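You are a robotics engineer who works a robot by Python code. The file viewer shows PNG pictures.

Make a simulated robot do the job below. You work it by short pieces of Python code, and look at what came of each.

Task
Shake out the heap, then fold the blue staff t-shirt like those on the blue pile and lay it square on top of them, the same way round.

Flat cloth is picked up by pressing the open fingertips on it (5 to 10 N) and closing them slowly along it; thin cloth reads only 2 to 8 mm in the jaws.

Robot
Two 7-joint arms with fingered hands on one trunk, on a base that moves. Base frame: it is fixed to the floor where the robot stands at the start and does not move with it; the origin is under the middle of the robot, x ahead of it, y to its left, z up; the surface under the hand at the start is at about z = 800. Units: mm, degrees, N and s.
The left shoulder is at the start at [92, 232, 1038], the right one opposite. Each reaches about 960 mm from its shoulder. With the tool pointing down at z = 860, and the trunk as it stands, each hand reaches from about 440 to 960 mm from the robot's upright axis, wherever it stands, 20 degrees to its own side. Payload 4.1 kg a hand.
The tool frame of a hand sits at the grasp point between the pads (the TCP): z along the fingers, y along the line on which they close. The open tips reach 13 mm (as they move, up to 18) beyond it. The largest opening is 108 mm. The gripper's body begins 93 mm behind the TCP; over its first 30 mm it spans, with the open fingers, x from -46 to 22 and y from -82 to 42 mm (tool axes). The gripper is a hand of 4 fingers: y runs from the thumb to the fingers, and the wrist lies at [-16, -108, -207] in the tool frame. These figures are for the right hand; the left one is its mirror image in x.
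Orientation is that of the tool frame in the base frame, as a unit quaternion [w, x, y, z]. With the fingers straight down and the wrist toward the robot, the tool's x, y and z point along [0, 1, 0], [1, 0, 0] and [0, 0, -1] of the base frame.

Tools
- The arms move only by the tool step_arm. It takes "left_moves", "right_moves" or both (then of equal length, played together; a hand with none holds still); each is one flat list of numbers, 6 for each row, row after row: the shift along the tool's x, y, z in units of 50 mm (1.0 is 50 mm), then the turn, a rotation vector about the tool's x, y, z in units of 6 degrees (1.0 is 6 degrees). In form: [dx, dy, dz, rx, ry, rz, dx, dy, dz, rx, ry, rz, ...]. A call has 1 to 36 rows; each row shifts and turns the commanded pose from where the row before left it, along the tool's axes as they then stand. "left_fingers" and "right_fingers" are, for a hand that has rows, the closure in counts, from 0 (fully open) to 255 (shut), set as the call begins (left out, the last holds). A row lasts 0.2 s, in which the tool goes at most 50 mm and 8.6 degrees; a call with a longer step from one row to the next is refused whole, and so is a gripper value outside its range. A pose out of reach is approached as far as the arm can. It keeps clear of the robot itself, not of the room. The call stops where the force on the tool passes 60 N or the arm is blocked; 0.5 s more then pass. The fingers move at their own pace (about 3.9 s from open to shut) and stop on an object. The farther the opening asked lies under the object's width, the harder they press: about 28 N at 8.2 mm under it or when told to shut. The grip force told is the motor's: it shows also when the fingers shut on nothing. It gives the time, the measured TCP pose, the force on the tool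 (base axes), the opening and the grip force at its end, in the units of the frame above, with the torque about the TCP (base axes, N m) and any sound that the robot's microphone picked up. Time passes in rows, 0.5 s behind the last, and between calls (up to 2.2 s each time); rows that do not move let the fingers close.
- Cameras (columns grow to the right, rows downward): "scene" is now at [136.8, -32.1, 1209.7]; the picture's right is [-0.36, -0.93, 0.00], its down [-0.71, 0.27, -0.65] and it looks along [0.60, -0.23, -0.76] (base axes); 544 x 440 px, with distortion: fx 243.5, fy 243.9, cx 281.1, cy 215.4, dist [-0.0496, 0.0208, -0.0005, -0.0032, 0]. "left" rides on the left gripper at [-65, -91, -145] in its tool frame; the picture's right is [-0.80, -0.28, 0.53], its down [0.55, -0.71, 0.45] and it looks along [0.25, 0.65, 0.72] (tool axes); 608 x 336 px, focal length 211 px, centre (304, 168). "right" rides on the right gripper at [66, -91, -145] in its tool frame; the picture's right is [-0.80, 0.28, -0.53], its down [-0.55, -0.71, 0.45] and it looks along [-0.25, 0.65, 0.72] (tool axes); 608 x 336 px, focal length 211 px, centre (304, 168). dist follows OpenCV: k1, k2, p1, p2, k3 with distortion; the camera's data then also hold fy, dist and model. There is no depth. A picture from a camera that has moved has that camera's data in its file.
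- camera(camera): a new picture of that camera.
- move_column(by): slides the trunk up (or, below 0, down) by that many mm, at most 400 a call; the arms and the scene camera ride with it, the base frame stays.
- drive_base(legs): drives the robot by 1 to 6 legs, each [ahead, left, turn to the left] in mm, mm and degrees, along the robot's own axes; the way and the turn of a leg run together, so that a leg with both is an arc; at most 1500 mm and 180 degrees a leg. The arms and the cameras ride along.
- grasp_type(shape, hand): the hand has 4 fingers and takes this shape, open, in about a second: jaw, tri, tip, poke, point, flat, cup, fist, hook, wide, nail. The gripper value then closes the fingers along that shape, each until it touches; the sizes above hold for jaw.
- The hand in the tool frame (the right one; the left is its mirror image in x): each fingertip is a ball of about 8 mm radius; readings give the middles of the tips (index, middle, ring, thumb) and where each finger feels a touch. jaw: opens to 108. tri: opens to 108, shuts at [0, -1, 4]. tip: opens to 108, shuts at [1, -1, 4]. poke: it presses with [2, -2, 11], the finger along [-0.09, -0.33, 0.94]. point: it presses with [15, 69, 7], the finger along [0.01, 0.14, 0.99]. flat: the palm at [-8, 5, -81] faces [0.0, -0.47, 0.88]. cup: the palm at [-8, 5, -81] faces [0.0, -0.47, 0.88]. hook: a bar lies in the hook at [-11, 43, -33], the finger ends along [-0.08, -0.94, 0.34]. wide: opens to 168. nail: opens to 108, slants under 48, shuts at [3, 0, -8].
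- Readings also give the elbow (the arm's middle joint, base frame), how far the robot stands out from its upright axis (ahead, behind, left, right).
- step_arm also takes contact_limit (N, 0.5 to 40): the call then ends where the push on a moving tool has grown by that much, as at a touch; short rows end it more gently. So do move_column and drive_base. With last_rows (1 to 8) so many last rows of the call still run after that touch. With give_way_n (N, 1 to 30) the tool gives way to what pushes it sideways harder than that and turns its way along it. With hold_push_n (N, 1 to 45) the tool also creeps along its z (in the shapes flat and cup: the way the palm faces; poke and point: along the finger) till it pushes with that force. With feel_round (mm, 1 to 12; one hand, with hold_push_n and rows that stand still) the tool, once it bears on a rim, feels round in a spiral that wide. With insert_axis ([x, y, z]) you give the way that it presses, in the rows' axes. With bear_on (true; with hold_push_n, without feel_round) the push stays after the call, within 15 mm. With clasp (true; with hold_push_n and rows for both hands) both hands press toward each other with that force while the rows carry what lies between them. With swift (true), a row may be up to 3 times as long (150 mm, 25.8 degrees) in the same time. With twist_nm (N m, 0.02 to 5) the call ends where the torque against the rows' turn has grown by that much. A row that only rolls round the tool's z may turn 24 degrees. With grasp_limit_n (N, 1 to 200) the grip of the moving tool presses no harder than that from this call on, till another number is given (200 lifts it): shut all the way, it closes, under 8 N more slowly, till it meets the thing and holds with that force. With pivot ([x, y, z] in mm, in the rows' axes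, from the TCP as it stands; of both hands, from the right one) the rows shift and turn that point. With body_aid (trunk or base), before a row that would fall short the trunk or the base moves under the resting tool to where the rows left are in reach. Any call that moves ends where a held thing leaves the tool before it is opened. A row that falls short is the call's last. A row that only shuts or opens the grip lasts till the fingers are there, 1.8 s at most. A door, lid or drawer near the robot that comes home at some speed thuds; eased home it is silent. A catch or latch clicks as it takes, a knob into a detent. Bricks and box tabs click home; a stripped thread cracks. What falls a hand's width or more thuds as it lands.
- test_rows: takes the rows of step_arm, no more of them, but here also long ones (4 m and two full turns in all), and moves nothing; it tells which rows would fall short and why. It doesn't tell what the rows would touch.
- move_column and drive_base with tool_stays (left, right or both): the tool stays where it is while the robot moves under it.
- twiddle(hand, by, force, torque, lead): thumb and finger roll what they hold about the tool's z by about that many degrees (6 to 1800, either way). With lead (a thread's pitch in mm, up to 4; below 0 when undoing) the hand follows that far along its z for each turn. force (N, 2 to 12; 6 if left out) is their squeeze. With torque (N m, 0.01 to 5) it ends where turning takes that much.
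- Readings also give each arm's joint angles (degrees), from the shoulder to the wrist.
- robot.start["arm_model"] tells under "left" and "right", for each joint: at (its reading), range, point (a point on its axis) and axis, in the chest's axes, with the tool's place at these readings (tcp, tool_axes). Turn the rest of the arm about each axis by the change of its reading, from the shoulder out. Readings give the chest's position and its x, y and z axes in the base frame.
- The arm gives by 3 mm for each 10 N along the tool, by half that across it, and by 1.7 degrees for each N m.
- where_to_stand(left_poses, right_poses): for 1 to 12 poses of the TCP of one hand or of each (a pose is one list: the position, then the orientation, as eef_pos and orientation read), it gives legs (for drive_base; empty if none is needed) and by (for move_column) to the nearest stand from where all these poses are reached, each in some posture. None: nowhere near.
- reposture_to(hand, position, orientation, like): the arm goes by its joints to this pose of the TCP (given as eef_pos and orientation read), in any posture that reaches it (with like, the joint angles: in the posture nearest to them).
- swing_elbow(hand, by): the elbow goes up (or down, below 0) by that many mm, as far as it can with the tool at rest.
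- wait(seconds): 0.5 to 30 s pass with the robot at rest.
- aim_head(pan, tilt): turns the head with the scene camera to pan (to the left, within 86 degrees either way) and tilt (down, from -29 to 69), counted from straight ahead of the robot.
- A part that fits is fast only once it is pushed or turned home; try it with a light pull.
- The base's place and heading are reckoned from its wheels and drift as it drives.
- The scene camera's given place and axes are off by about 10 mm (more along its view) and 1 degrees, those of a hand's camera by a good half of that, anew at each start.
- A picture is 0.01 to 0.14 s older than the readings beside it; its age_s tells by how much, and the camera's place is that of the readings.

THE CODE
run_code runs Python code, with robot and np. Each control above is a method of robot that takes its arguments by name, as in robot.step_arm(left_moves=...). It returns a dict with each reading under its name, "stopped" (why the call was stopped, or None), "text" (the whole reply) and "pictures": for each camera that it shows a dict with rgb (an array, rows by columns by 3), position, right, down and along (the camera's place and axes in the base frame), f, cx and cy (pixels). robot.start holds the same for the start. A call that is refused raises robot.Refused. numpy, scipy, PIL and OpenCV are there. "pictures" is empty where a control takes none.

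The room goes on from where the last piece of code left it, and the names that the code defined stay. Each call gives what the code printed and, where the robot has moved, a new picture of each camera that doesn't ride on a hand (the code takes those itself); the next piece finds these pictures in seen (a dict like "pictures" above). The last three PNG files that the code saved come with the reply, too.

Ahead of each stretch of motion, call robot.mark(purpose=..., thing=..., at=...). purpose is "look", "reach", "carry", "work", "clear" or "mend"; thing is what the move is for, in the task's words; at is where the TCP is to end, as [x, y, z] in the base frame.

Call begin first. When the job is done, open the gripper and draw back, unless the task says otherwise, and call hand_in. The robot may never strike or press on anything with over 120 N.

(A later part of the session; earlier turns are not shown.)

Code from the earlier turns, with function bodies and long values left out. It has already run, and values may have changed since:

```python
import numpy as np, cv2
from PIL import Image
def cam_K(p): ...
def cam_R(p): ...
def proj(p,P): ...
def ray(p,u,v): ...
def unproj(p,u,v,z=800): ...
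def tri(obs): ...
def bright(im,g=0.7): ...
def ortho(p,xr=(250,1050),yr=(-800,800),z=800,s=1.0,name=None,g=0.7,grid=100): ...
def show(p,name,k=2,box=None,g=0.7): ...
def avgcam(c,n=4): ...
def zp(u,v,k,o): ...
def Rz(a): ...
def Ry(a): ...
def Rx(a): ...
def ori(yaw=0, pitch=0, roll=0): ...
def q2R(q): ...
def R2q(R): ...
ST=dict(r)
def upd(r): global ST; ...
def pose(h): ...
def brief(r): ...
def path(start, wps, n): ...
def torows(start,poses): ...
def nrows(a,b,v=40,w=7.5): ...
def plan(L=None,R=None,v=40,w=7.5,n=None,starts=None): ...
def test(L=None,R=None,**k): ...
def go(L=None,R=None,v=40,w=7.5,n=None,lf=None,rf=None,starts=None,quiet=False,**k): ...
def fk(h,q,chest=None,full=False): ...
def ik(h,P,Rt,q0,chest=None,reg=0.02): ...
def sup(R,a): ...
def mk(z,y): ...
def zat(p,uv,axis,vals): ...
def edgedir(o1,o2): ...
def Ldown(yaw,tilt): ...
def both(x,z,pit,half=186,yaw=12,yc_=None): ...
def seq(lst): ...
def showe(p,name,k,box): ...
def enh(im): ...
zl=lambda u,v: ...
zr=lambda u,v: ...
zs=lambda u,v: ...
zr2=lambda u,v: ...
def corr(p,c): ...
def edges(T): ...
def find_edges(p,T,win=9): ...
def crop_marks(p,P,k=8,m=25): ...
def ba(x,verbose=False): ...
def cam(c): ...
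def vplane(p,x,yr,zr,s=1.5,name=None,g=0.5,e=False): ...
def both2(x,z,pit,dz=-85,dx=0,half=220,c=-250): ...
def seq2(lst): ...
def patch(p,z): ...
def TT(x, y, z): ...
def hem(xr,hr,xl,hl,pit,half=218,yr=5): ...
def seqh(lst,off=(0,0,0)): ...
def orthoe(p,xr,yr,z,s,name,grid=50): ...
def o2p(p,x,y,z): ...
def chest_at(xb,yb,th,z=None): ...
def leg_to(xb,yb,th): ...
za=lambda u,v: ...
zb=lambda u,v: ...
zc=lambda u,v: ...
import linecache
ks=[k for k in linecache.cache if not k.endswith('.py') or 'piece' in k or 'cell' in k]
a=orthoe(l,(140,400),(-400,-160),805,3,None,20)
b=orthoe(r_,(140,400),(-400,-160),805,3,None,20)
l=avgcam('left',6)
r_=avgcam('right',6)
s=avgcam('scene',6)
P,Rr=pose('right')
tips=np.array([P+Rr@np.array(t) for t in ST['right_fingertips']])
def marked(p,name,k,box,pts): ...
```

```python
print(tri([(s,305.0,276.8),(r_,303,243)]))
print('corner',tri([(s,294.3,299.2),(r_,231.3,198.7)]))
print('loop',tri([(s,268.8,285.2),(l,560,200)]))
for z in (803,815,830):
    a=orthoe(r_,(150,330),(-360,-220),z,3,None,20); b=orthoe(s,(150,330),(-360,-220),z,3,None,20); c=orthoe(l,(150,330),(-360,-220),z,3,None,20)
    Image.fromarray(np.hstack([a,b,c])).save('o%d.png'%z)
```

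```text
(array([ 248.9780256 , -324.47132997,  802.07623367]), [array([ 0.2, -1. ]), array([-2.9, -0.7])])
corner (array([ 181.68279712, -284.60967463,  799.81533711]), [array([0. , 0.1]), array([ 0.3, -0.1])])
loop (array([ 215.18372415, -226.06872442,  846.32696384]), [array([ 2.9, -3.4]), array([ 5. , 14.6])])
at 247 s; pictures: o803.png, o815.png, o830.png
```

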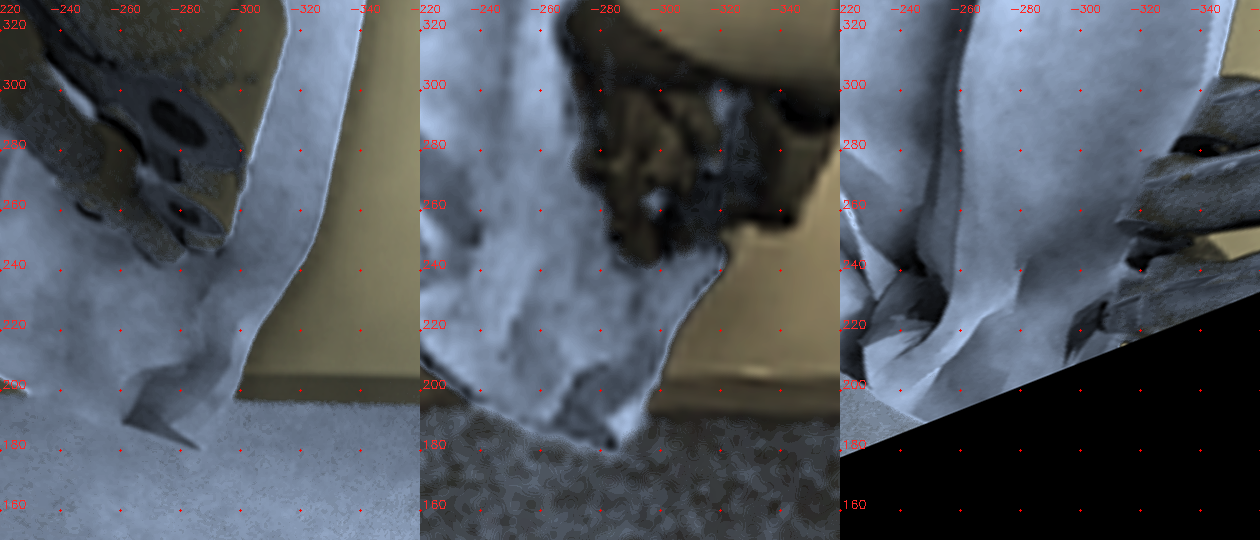

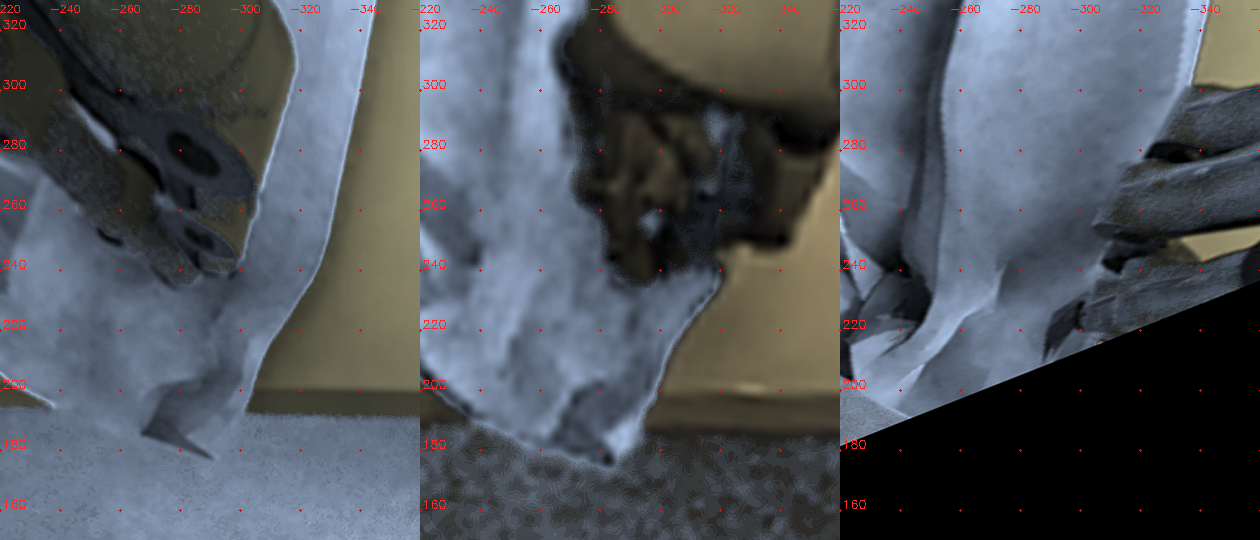

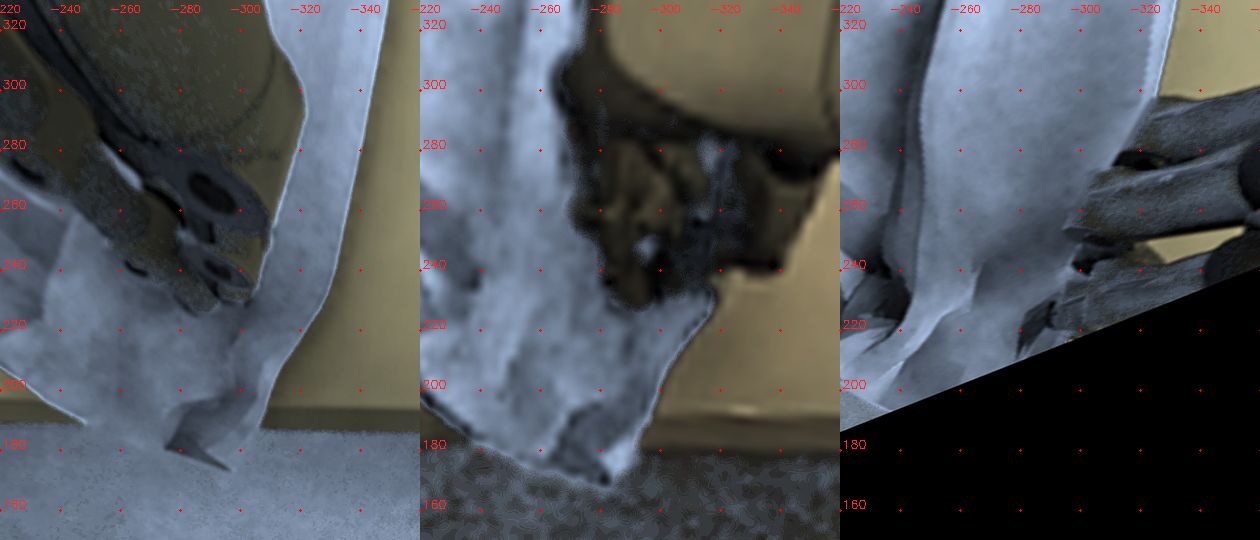

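```python
robot.mark(purpose='mend',thing='right hem corner of the blue staff t-shirt',at=[223,-292,815])
W=[((224,-293,843),ori(74,9)),((223,-292,820),ori(74,9))]
go(R=W,n=[5,3],rf=150)
print(ST['right_fingertips'])
r=upd(robot.step_arm(right_moves=[0]*6*3,hold_push_n=5)); brief(r)
P,Rr=pose('right'); tips=np.array([P+Rr@np.array(t) for t in ST['right_fingertips']]); print(tips.round())
r_=cam('right'); l=cam('left')
marked(r_,'r.png',4,(200,130,410,300),tips); marked(l,'l.png',4,(420,60,608,260),tips)
```

```text
t 248.8 stopped None
left [334.9, -92.6, 949.2] z [ 0.  0. -1.] y [ 0.93 -0.37  0.  ] F [-2.0, 1.9, 0.2] w 0.0 g 28.0 J [30.2, 40.0, -35.7, 132.0, 30.7, -92.6, 44.4] elb [79.0, 215.0, 991.1]
right [222.4, -291.9, 819.9] z [ 0.04  0.15 -0.99] y [0.27 0.95 0.16] F [0.2, -1.1, 0.7] w 45.1 g 0.1 J [20.0, 35.9, -44.0, 125.6, 53.6, -63.5, -15.2] elb [-40.0, -668.0, 941.0]
   right joints allow a turn about the tool's z of: [100.0, -260.0]
   trunk travel left (down, up): [-741.0, 199.0]
   robot x, y, heading: [-234.5, -216.2, -3.9]
   chest position: [-231.2, -217.4, 1234.2]
[[9.1, 30.1, 3.8], [-8.7, 29.8, 4.3], [-26.8, 31.2, -0.3], [-2.9, -30.9, 3.6]]
t 249.9 stopped None
left [334.9, -92.6, 949.2] z [ 0.  0. -1.] y [ 0.93 -0.37  0.  ] F [-2.0, 1.8, 0.3] w 0.0 g 27.9 J [30.2, 40.0, -35.7, 132.0, 30.7, -92.6, 44.4] elb [79.0, 215.0, 991.1]
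right [222.9, -291.7, 817.9] z [ 0.04  0.15 -0.99] y [0.27 0.95 0.15] F [0.4, -1.0, 3.4] w 45.4 g 0.1 J [20.0, 35.8, -44.1, 125.3, 53.5, -63.3, -15.4] elb [-40.0, -668.0, 941.0]
   left_mean force: [-2.02, 1.88, 0.31]
   right_mean force: [-0.1, -0.87, 1.8]
   right_touch: [-, -, -, [1.2, -33.3, 13.0]]
   right joints allow a turn about the tool's z of: [100.0, -260.0]
   trunk travel left (down, up): [-741.0, 199.0]
   robot x, y, heading: [-234.5, -216.2, -3.9]
   chest position: [-231.3, -217.3, 1234.2]
[[ 223. -260.  819.]
 [ 240. -265.  818.]
 [ 257. -270.  823.]
 [ 217. -321.  810.]]
at 250 s; pictures: scene, r.png, l.png
```

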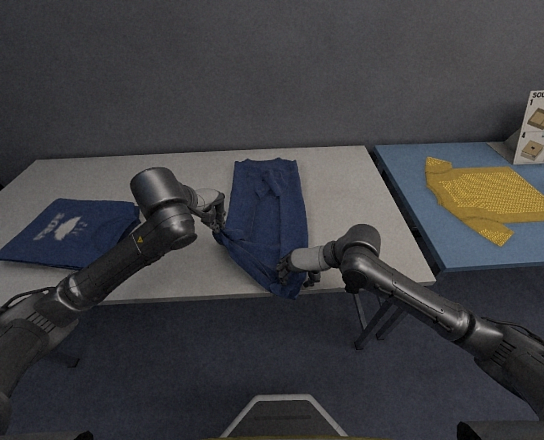

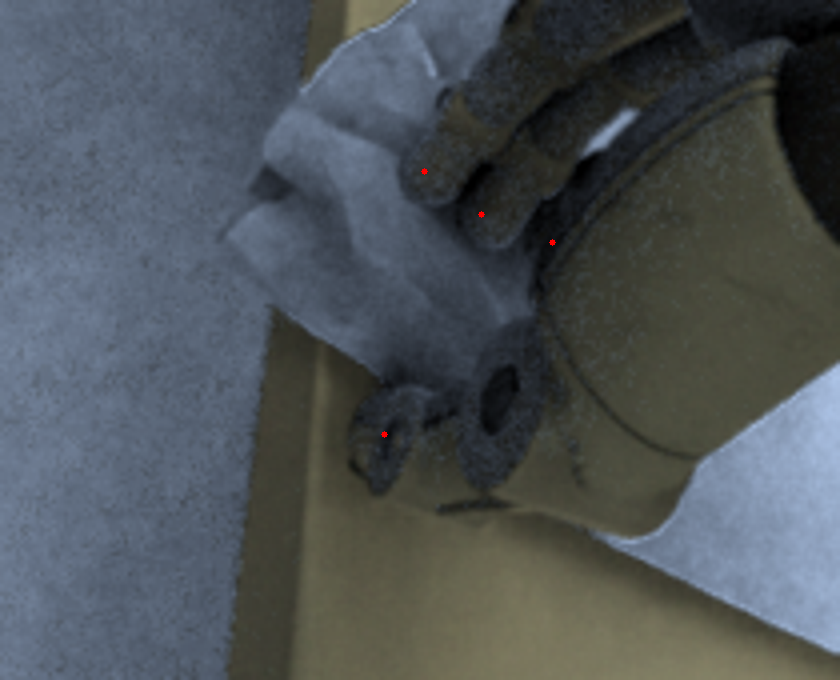

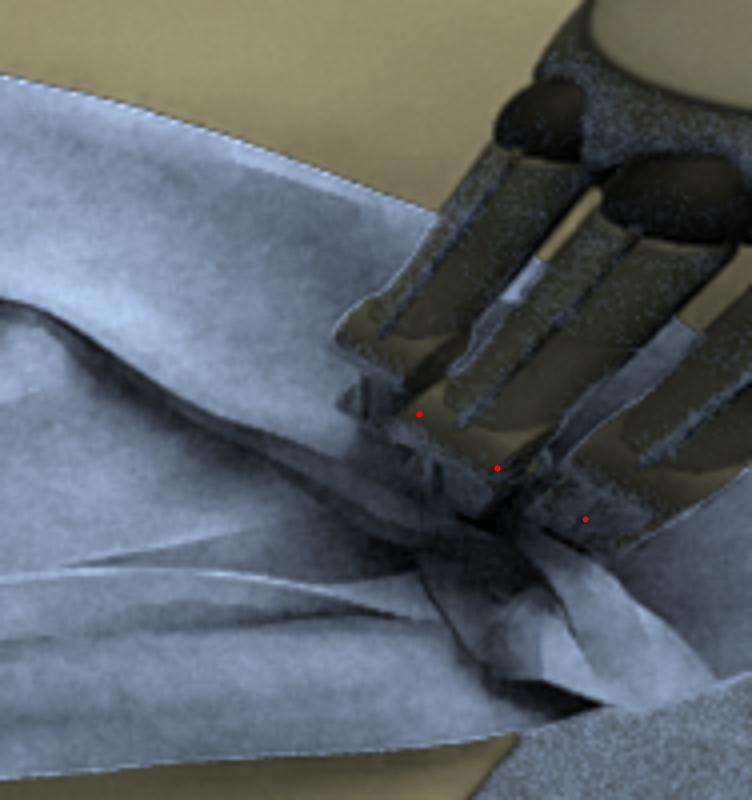

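```python
r=upd(robot.step_arm(right_moves=[0]*6*5,right_fingers=255,hold_push_n=5)); brief(r)
print(ST['right_fingertips'])
r_=cam('right'); showe(r_,'r0.png',4,(200,130,410,300))
go(R=[((236,-304,852),ori(68,6))],n=[4])
print(ST['right_fingertips'])
r_=cam('right'); l=cam('left')
showe(r_,'r.png',4,(200,130,410,300)); showe(l,'l.png',3,(380,60,608,300))
```

```text
t 253.6 stopped None
left [334.8, -92.7, 949.1] z [ 0.  0. -1.] y [ 0.93 -0.37  0.  ] F [-2.3, 1.5, 0.0] w 0.0 g 28.6 J [30.2, 40.0, -35.7, 132.0, 30.7, -92.6, 44.4] elb [79.0, 215.0, 991.1]
right [222.5, -291.2, 818.0] z [ 0.04  0.15 -0.99] y [0.27 0.95 0.16] F [0.2, -0.5, 5.1] w 0.0 g 28.2 J [19.9, 35.7, -44.1, 125.3, 53.5, -63.2, -15.5] elb [-41.0, -667.0, 941.0]
   left_mean force: [-2.27, 1.52, 0.04]
   right_mean force: [0.08, -0.45, 5.11]
   right joints allow a turn about the tool's z of: [100.0, -260.0]
   trunk travel left (down, up): [-741.0, 199.0]
   robot x, y, heading: [-234.5, -216.3, -3.9]
   chest position: [-231.5, -217.4, 1234.2]
[[8.8, 2.4, 4.0], [-10.4, 5.0, 5.7], [-26.8, 1.4, 0.4], [-0.1, -11.3, 4.0]]
t 254.9 stopped None
left [335.0, -92.6, 949.1] z [ 0.  0. -1.] y [ 0.93 -0.37  0.  ] F [-2.2, 1.9, 0.2] w 0.0 g 27.9 J [30.2, 40.0, -35.7, 132.1, 30.7, -92.6, 44.4] elb [79.0, 215.0, 991.1]
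right [236.2, -304.6, 850.6] z [ 0.04  0.1  -0.99] y [0.37 0.92 0.1 ] F [2.7, -1.8, 1.1] w 0.0 g 27.6 J [22.1, 36.0, -42.3, 128.6, 49.4, -69.1, -5.9] elb [-26.0, -669.0, 948.0]
   right joints allow a turn about the tool's z of: [110.0, -260.0]
   trunk travel left (down, up): [-741.0, 199.0]
   robot x, y, heading: [-234.5, -216.2, -3.9]
   chest position: [-230.9, -217.3, 1234.1]
[[9.9, 2.7, 4.5], [-10.4, 5.0, 5.7], [-26.8, 1.4, 0.4], [0.7, -11.0, 3.6]]
at 255 s; pictures: scene, r0.png, r.png, l.png
```

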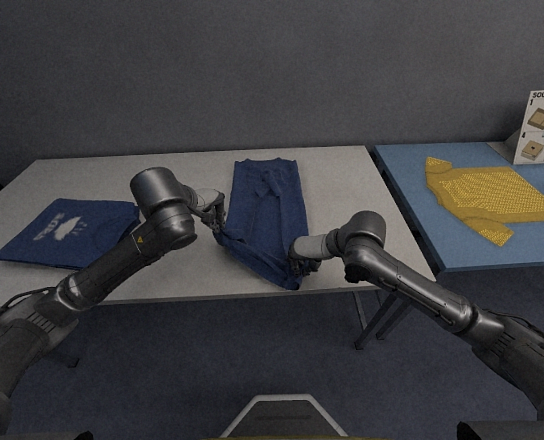

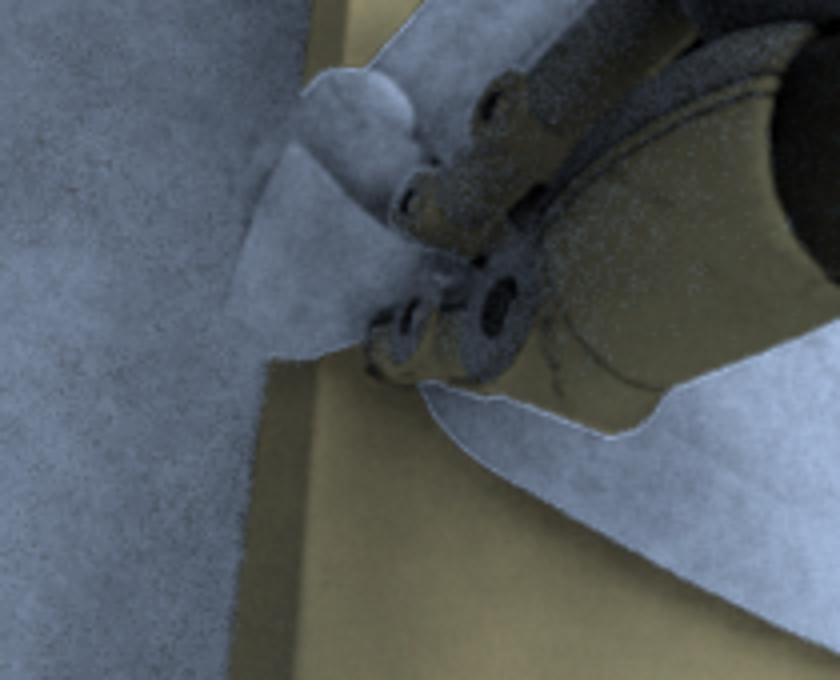

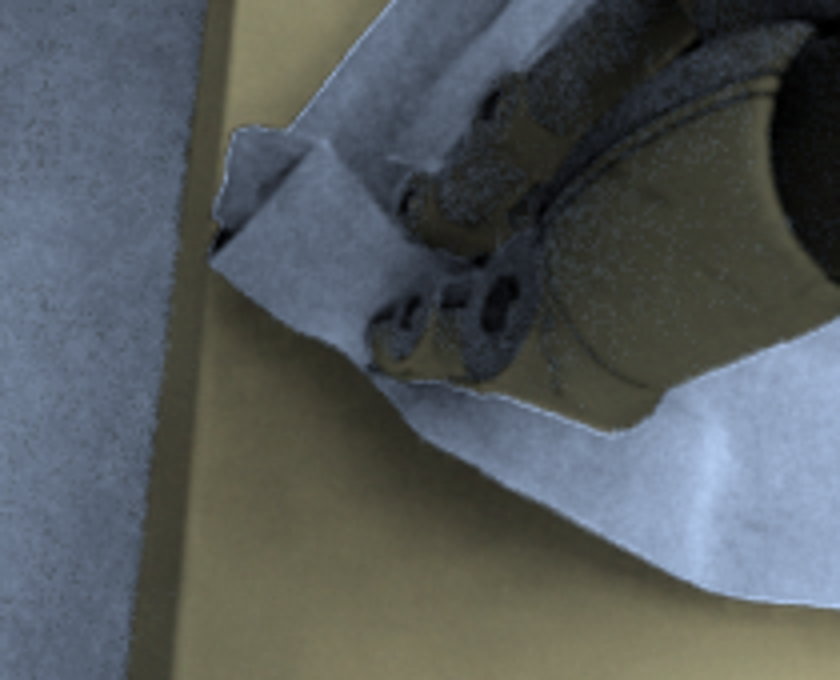

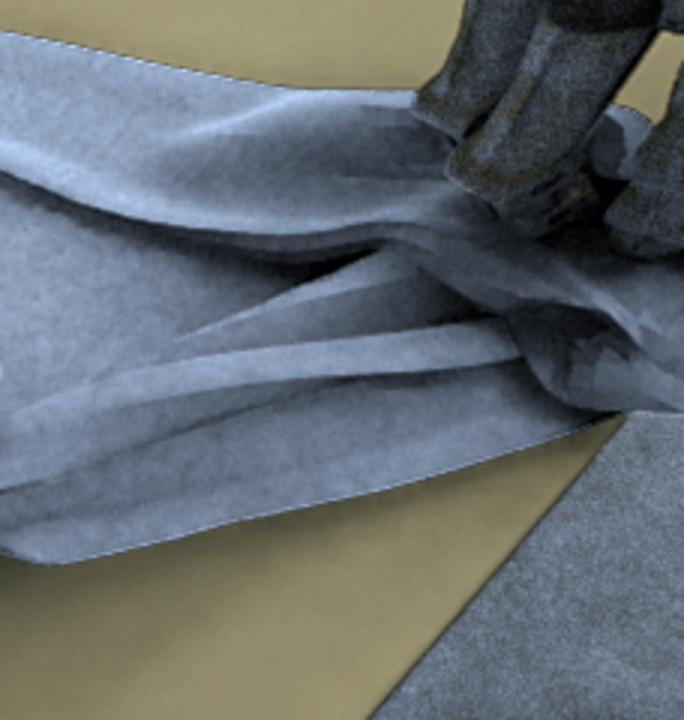

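```python
robot.mark(purpose='work',thing='fold the blue staff t-shirt in half, hem to collar',at=[800,-350,830])
WL=[((345,-94,958),ori(-20)),((440,-95,1055),ori(-5))]
WR=[((335,-343,955),ori(32)),((432,-348,1055),ori(10))]
print(robot.test_rows(**plan(WL,WR,n=[7,6]))['text'])
go(WL,WR,n=[7,6])
print(ST['left_fingertips'],ST['right_fingertips'])
s=cam('scene'); l=cam('left'); r_=cam('right')
showe(s,'s.png',4,(150,110,400,310)); showe(l,'l.png',2,(0,0,608,336)); showe(r_,'r.png',2,(0,0,608,336))
```

```text
every row is in reach
left fingertips at the last pose, as now bent (base frame): [[441.0, -104.0, 1051.0], [440.0, -87.0, 1052.0], [442.0, -68.0, 1056.0], [429.0, -95.0, 1052.0]]
right fingertips at the last pose, as now bent (base frame): [[432.0, -339.0, 1051.0], [439.0, -358.0, 1049.0], [438.0, -374.0, 1054.0], [421.0, -349.0, 1051.0]]
t 258.4 stopped None
left [440.0, -94.7, 1056.0] z [ 0. -0. -1.] y [ 1.   -0.09  0.  ] F [-1.1, 0.3, 0.7] w 0.0 g 27.6 J [48.9, 35.1, -31.2, 116.5, 33.9, -104.8, 53.1] elb [174.0, 156.0, 1059.0]
right [432.3, -347.1, 1055.5] z [-0.  0. -1.] y [ 0.99  0.17 -0.  ] F [1.3, 0.0, 1.6] w 0.0 g 27.8 J [52.2, 25.1, -31.8, 110.6, 33.0, -102.8, 42.9] elb [146.0, -578.0, 1050.0]
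   left joints allow a turn about the tool's z of: [230.0, -140.0]
   right joints allow a turn about the tool's z of: [120.0, -210.0]
   trunk travel left (down, up): [-741.0, 199.0]
   robot x, y, heading: [-234.5, -216.2, -3.9]
   chest position: [-229.0, -217.2, 1234.1]
[[-8.7, 3.1, 5.4], [7.3, 0.0, 3.7], [26.8, -0.1, -0.7], [-1.3, -9.0, 4.2]] [[9.2, 3.9, 4.8], [-11.5, 3.3, 6.5], [-26.8, 1.4, 0.4], [1.3, -9.0, 4.4]]
at 259 s; pictures: scene, s.png, l.png, r.png
```

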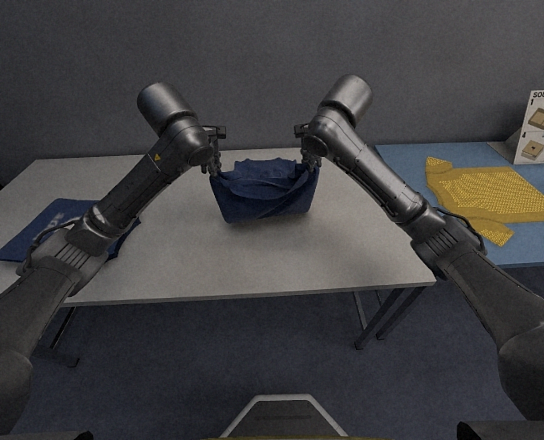

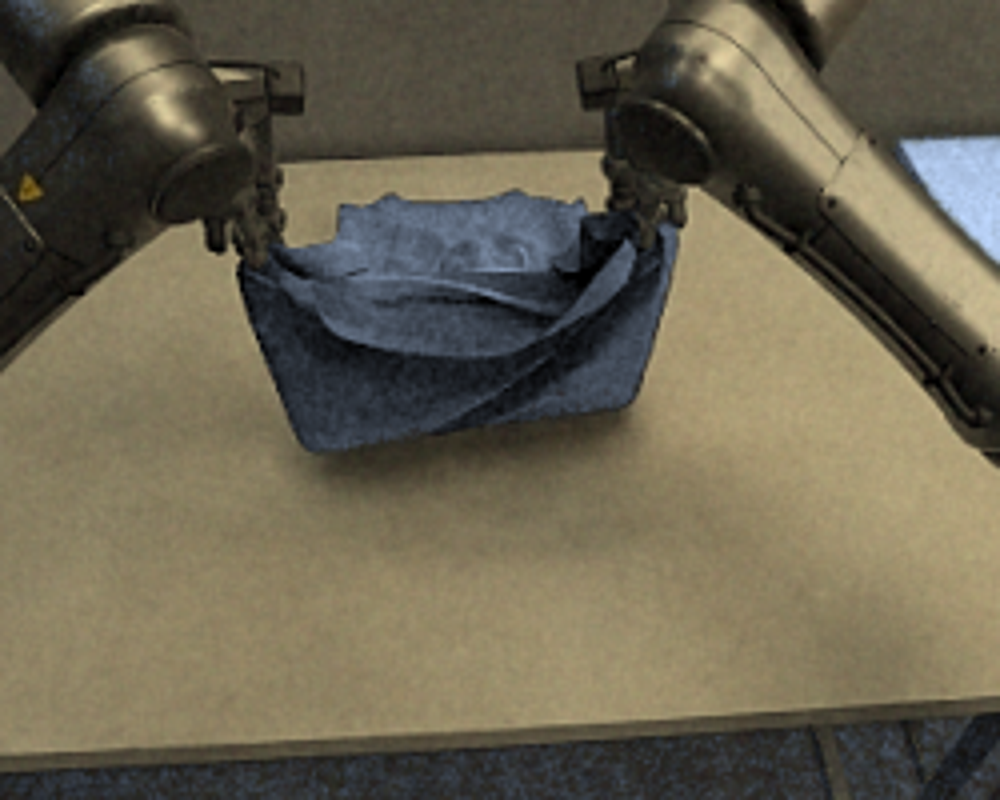

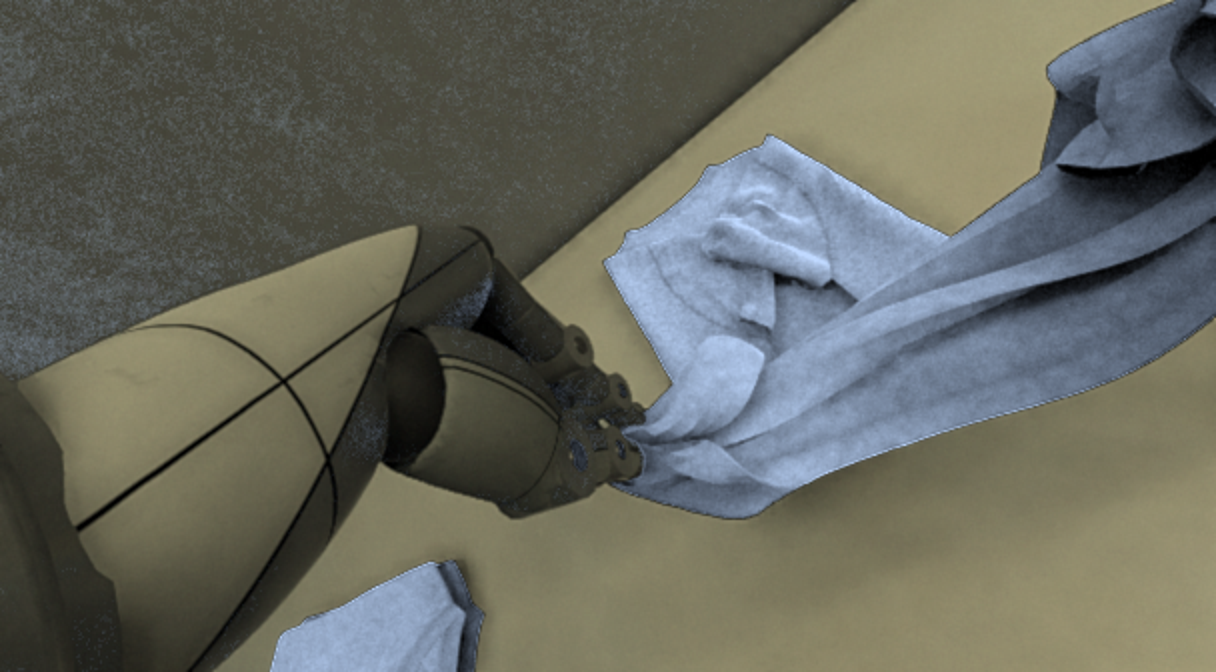

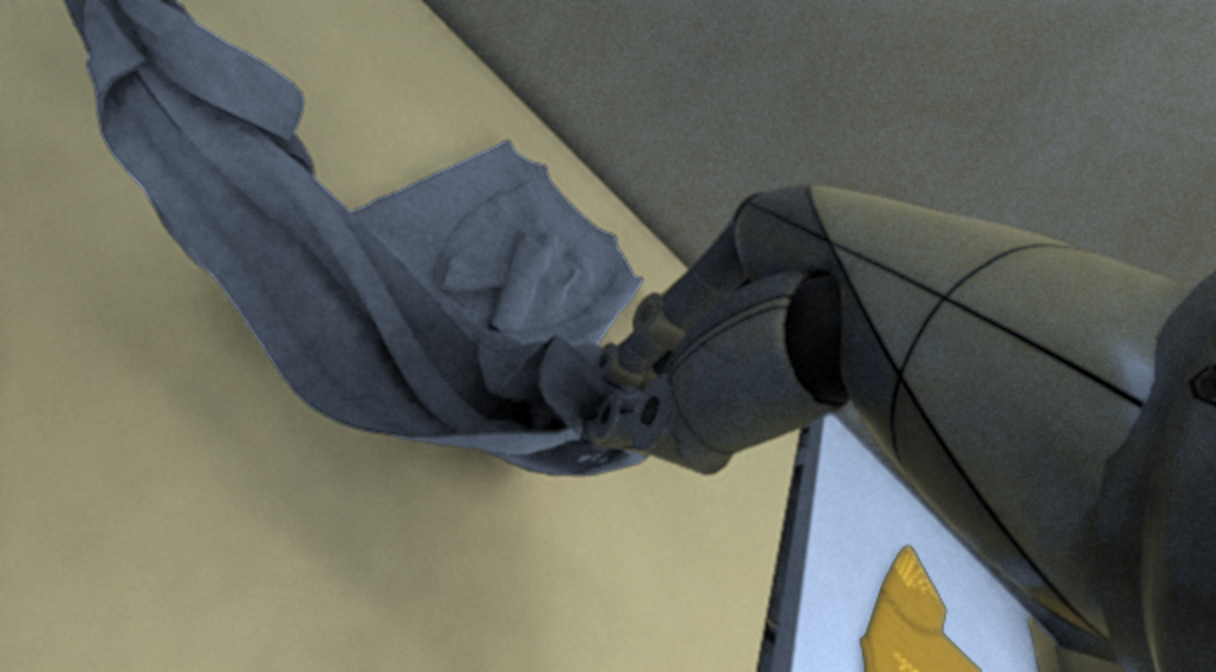

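```python
s=avgcam('scene',4); l=avgcam('left',3); r_=avgcam('right',3)
for z in (805,820,835): print(z,unproj(s,228,222.5,z).round(),unproj(s,308,211,z).round())
orthoe(s,(350,950),(-450,0),803,1.6,'s.png',50)
a=orthoe(l,(350,900),(-420,-40),805,1.6,None,50); b=orthoe(r_,(350,900),(-420,-40),805,1.6,None,50)
Image.fromarray(np.hstack([a,b])).save('o.png')
showe(l,'l.png',4,(300,0,608,270))
```

```text
805 [477. -86. 805.] [ 506. -373.  805.]
820 [464. -90. 820.] [ 492. -369.  820.]
835 [450. -93. 835.] [ 478. -366.  835.]
at 259 s; pictures: s.png, o.png, l.png
```

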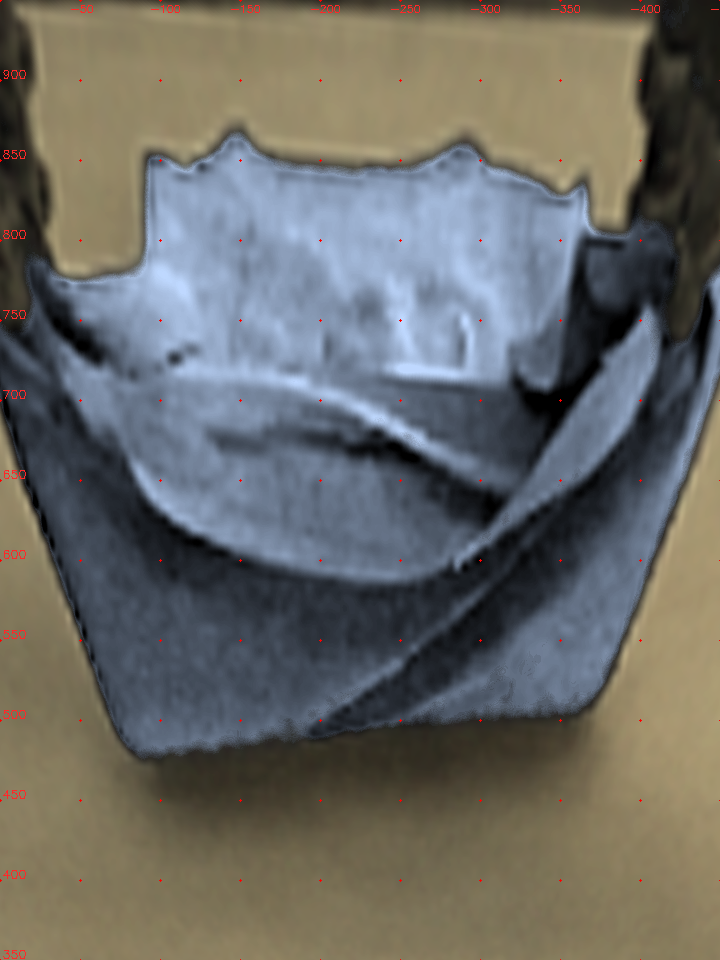

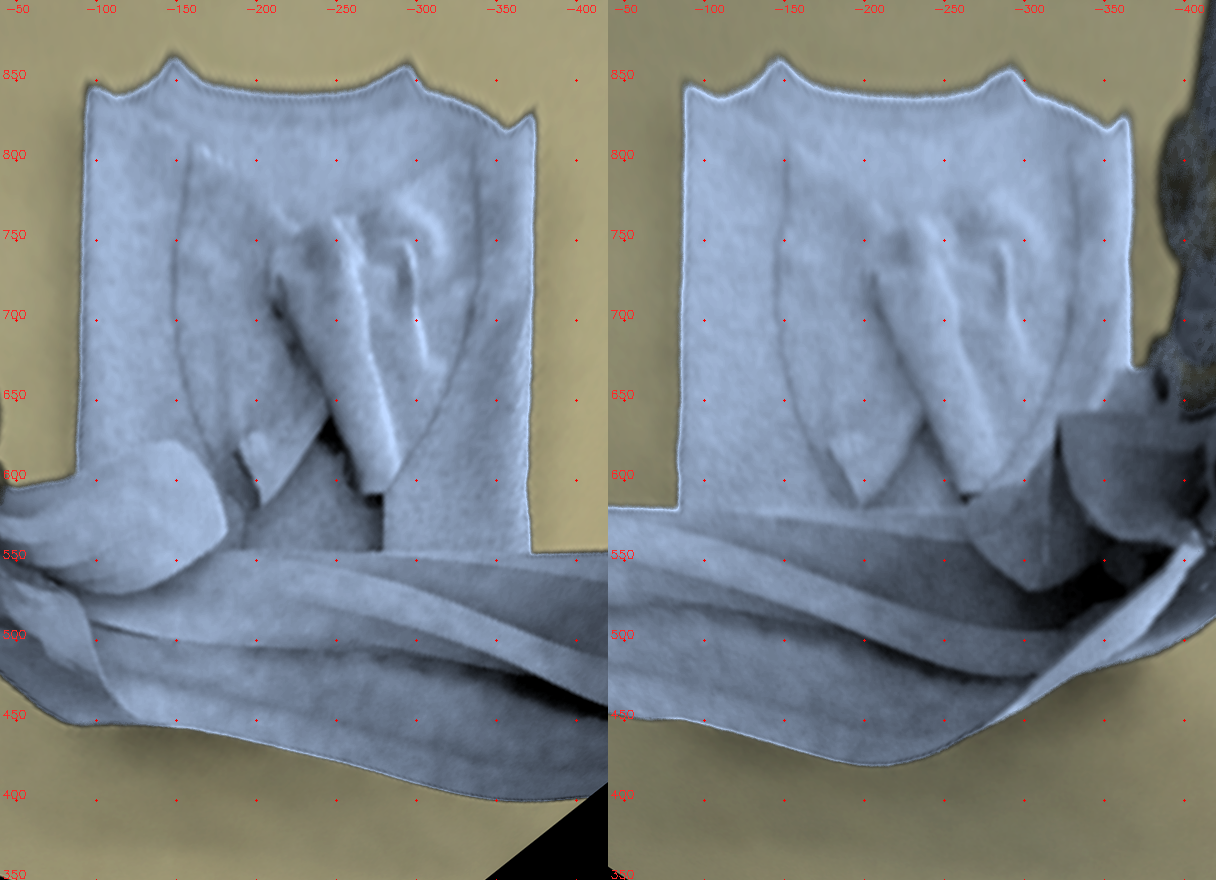

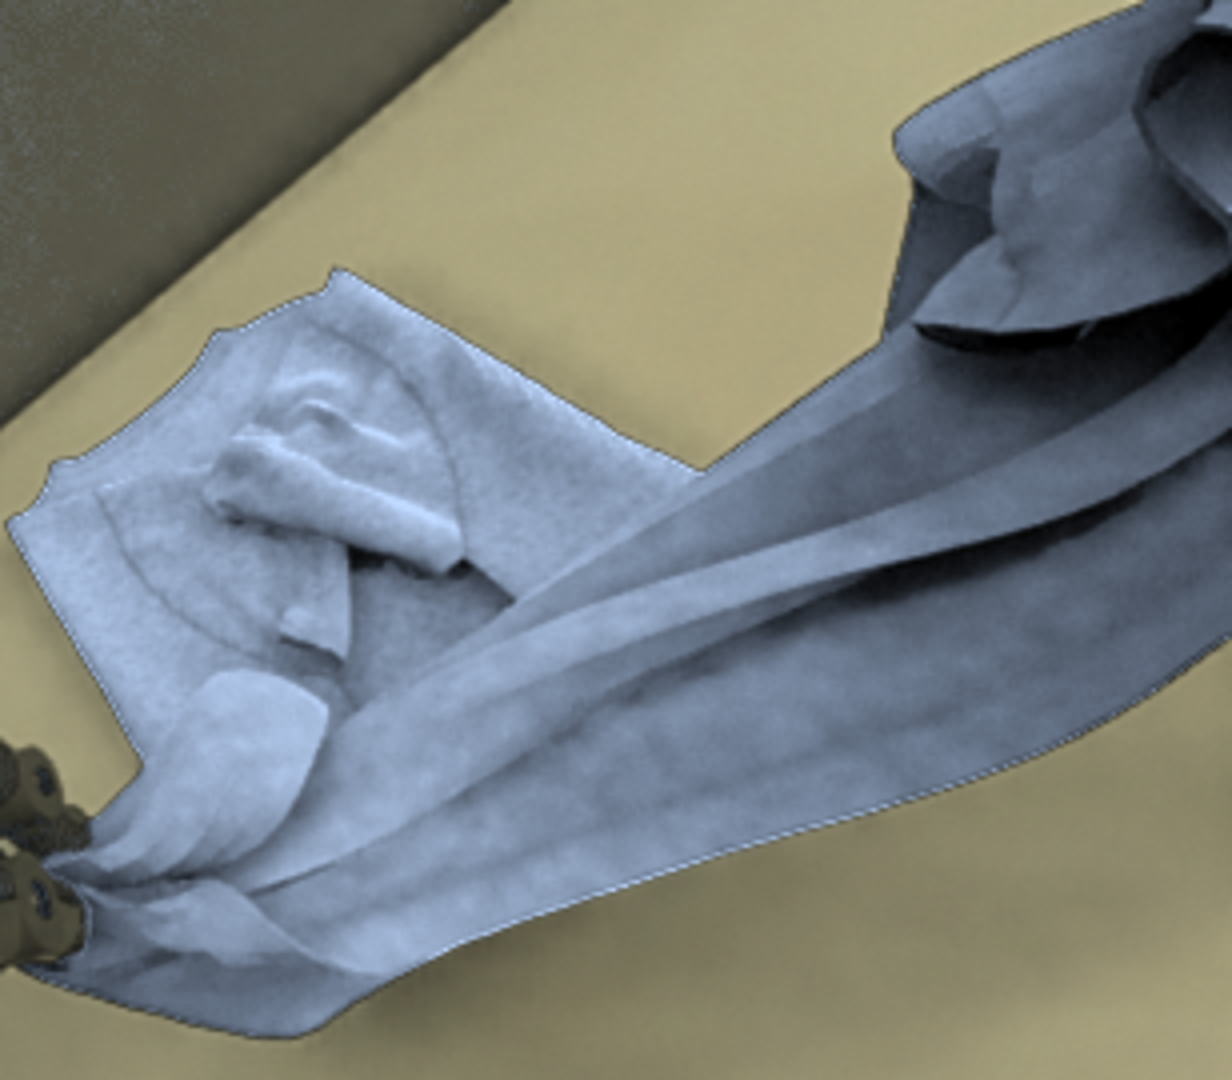

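```python
go([((440,-91,1047),ori(0))],[((430,-355,1022),ori(0))],n=[4],quiet=True)
print(ST['left_wrist_force'],ST['right_wrist_force'])
x0,y0,t0=ST['robot x, y, heading']
r=upd(robot.drive_base(legs=[leg_to(x0+188,y0-3,t0)])); brief(r)
s=avgcam('scene',2); l=cam('left'); r_=cam('right')
orthoe(s,(350,950),(-450,0),808,1.6,'s.png',50); showe(l,'l.png',2,(0,0,608,336)); showe(r_,'r.png',2,(0,0,608,336))
```

```text
[0.0, 2.1, 0.9] [1.1, 1.1, 0.2]
t 263.2 stopped None
left [627.1, -96.1, 1046.8] z [-0. -0. -1.] y [ 1. -0. -0.] F [0.2, 3.4, -0.1] w 0.0 g 28.2 J [48.3, 34.3, -32.2, 116.0, 31.0, -106.7, 56.9] elb [360.0, 147.0, 1053.0]
right [616.7, -360.7, 1021.9] z [ 0. -0. -1.] y [1. 0. 0.] F [0.4, 0.1, 1.3] w 0.0 g 28.4 J [48.8, 23.8, -34.5, 110.3, 24.9, -103.8, 50.1] elb [320.0, -579.0, 1028.0]
   trunk travel left (down, up): [-741.0, 199.0]
   robot x, y, heading: [-47.3, -223.0, -4.2]
   chest position: [-42.1, -221.2, 1234.2]
at 263 s; pictures: scene, s.png, l.png, r.png
```

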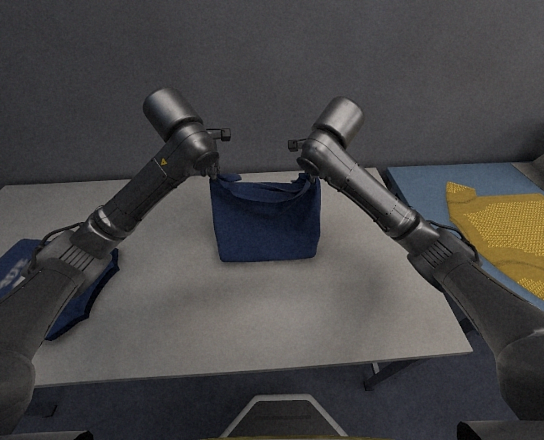

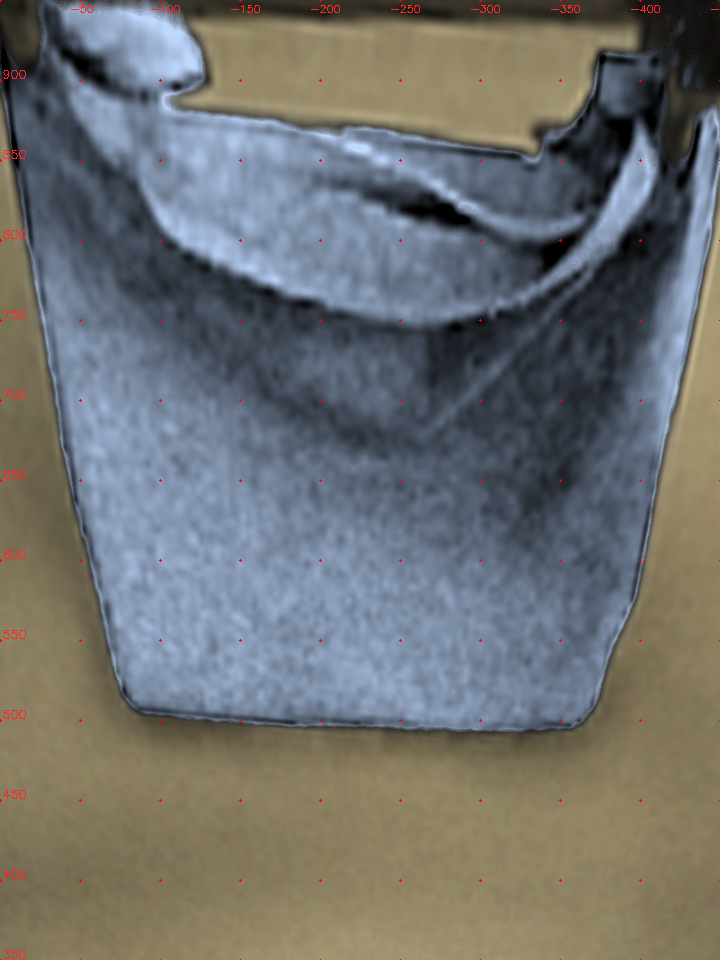

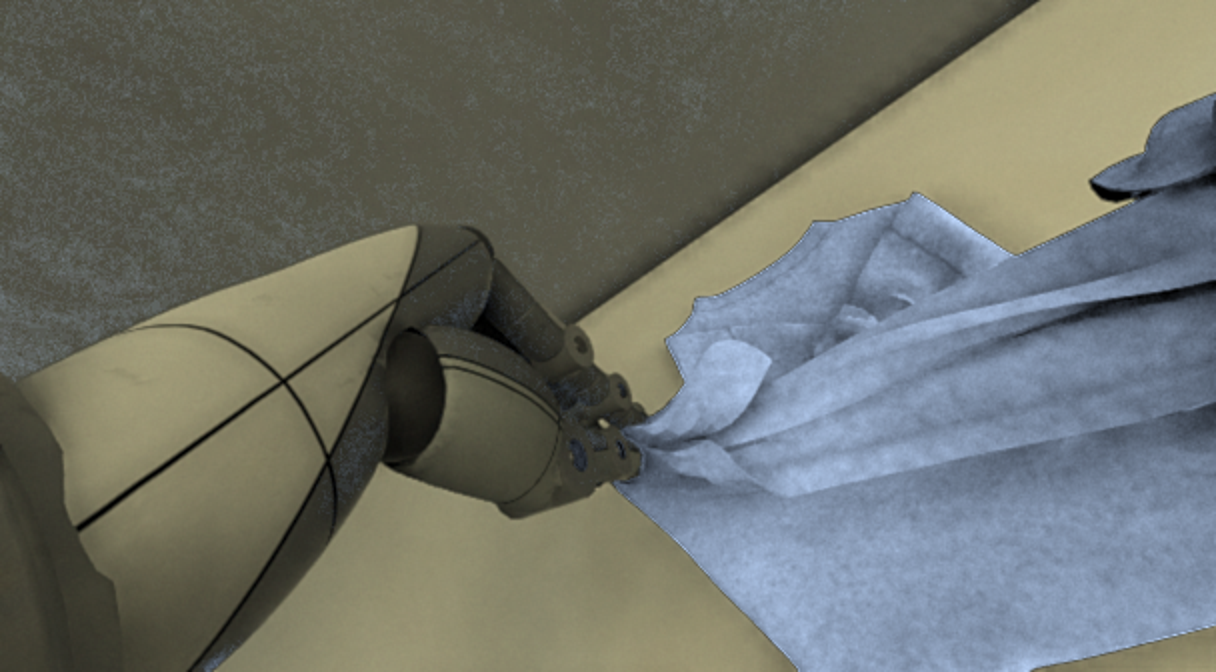

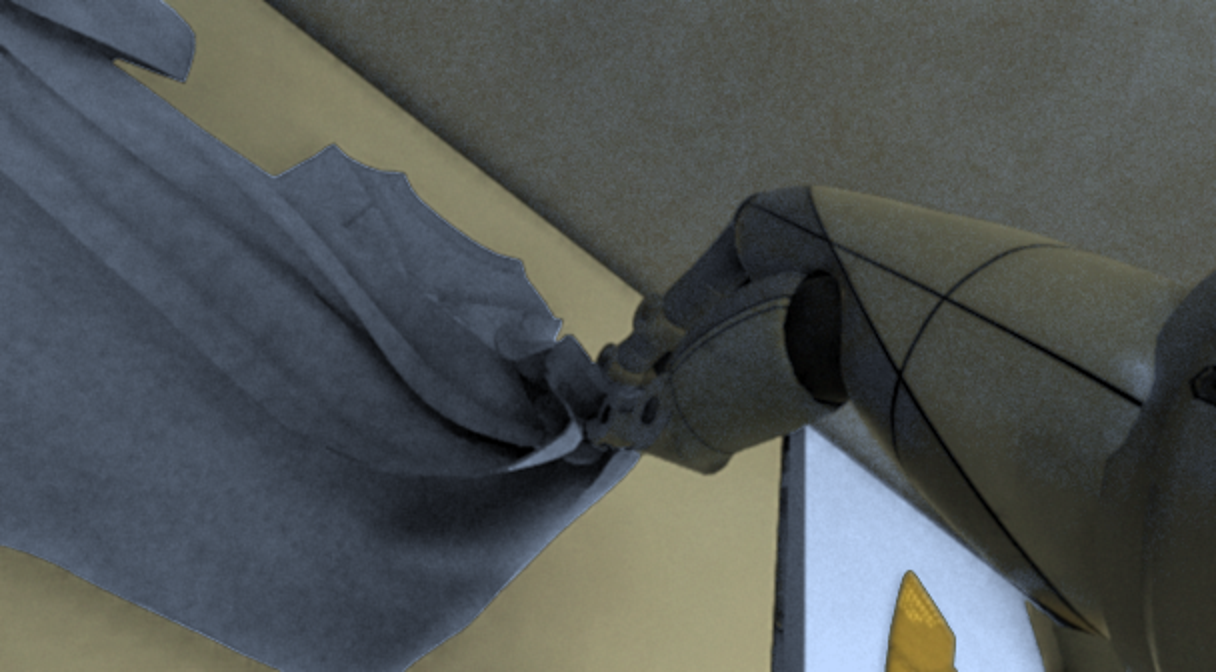

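```python
l=avgcam('left',3); r_=avgcam('right',3)
a=orthoe(l,(650,950),(-420,-40),805,1.8,None,50); b=orthoe(r_,(650,950),(-420,-40),805,1.8,None,50)
Image.fromarray(np.hstack([a,b])).save('o.png')
WL=[((700,-94,950),ori(0)),((775,-92,865),ori(0)),((805,-92,830),ori(0))]
WR=[((680,-361,935),ori(0)),((745,-362,865),ori(0)),((775,-362,830),ori(0))]
print(robot.test_rows(**plan(WL,WR,v=25))['text'])
```

```text
every row is in reach
left fingertips at the last pose, as now bent (base frame): [[808.0, -101.0, 825.0], [805.0, -84.0, 826.0], [805.0, -65.0, 830.0], [795.0, -93.0, 826.0]]
right fingertips at the last pose, as now bent (base frame): [[778.0, -354.0, 825.0], [779.0, -374.0, 824.0], [776.0, -390.0, 829.0], [766.0, -362.0, 826.0]]
at 263 s; pictures: scene, o.png
```

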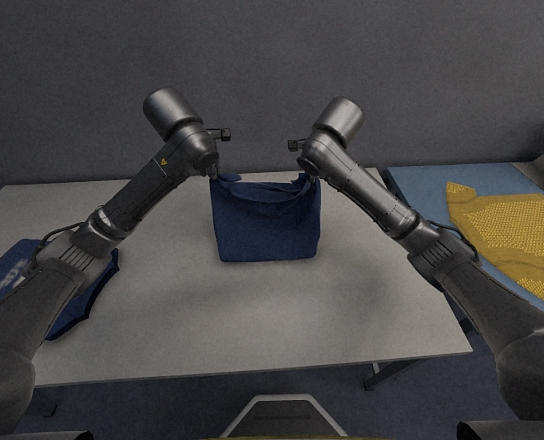

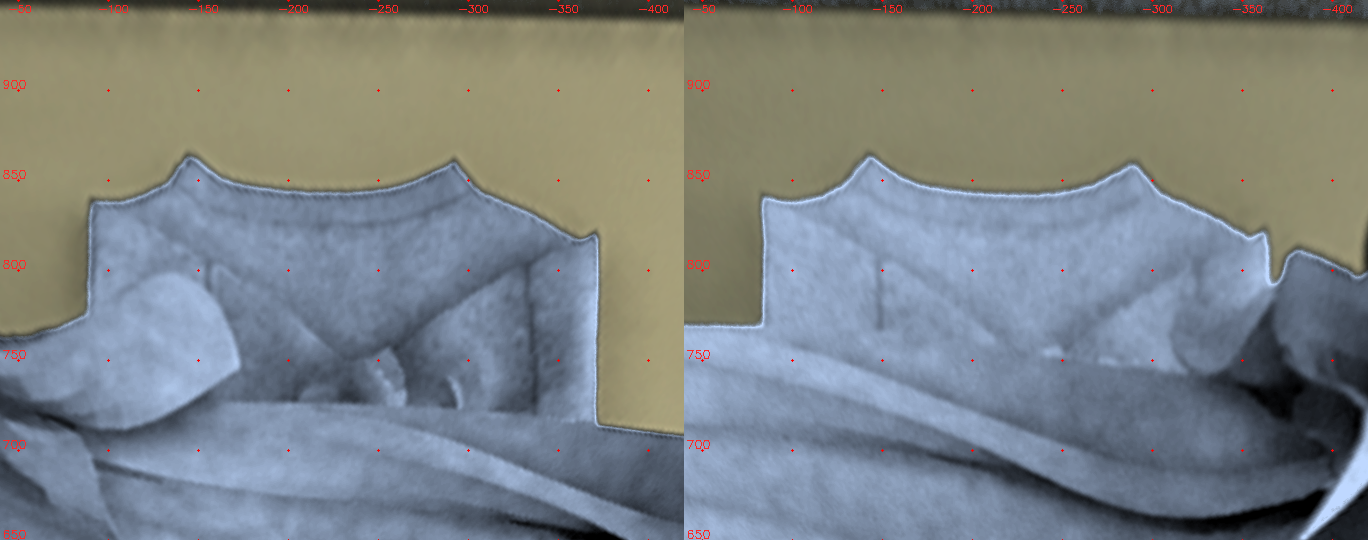

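```python
go(WL[:2],WR[:2],v=25)
s=avgcam('scene',2); l=cam('left'); r_=cam('right')
orthoe(s,(450,950),(-450,0),812,1.8,'s.png',50); showe(l,'l.png',2,(0,0,608,336)); showe(r_,'r.png',2,(0,0,608,336))
```

```text
t 265.9 stopped None
left [775.6, -92.0, 864.8] z [-0.01  0.   -1.  ] y [ 1.   -0.   -0.01] F [-0.9, 1.0, 0.4] w 0.0 g 27.9 J [49.4, 25.4, -40.6, 71.9, 24.0, -69.6, 46.4] elb [367.0, 88.0, 1032.0]
right [745.2, -362.6, 864.2] z [-0. -0. -1.] y [ 1.  0. -0.] F [0.7, 1.9, 1.6] w 0.0 g 28.5 J [50.9, 16.8, -41.0, 70.5, 20.9, -70.3, 43.0] elb [331.0, -529.0, 1022.0]
   left joints allow a turn about the tool's z of: [70.0, -70.0]
   right joints allow a turn about the tool's z of: [70.0, -70.0]
   trunk travel left (down, up): [-741.0, 199.0]
   robot x, y, heading: [-47.4, -223.0, -4.2]
   chest position: [-40.5, -221.2, 1234.2]
at 266 s; pictures: scene, s.png, l.png, r.png
```

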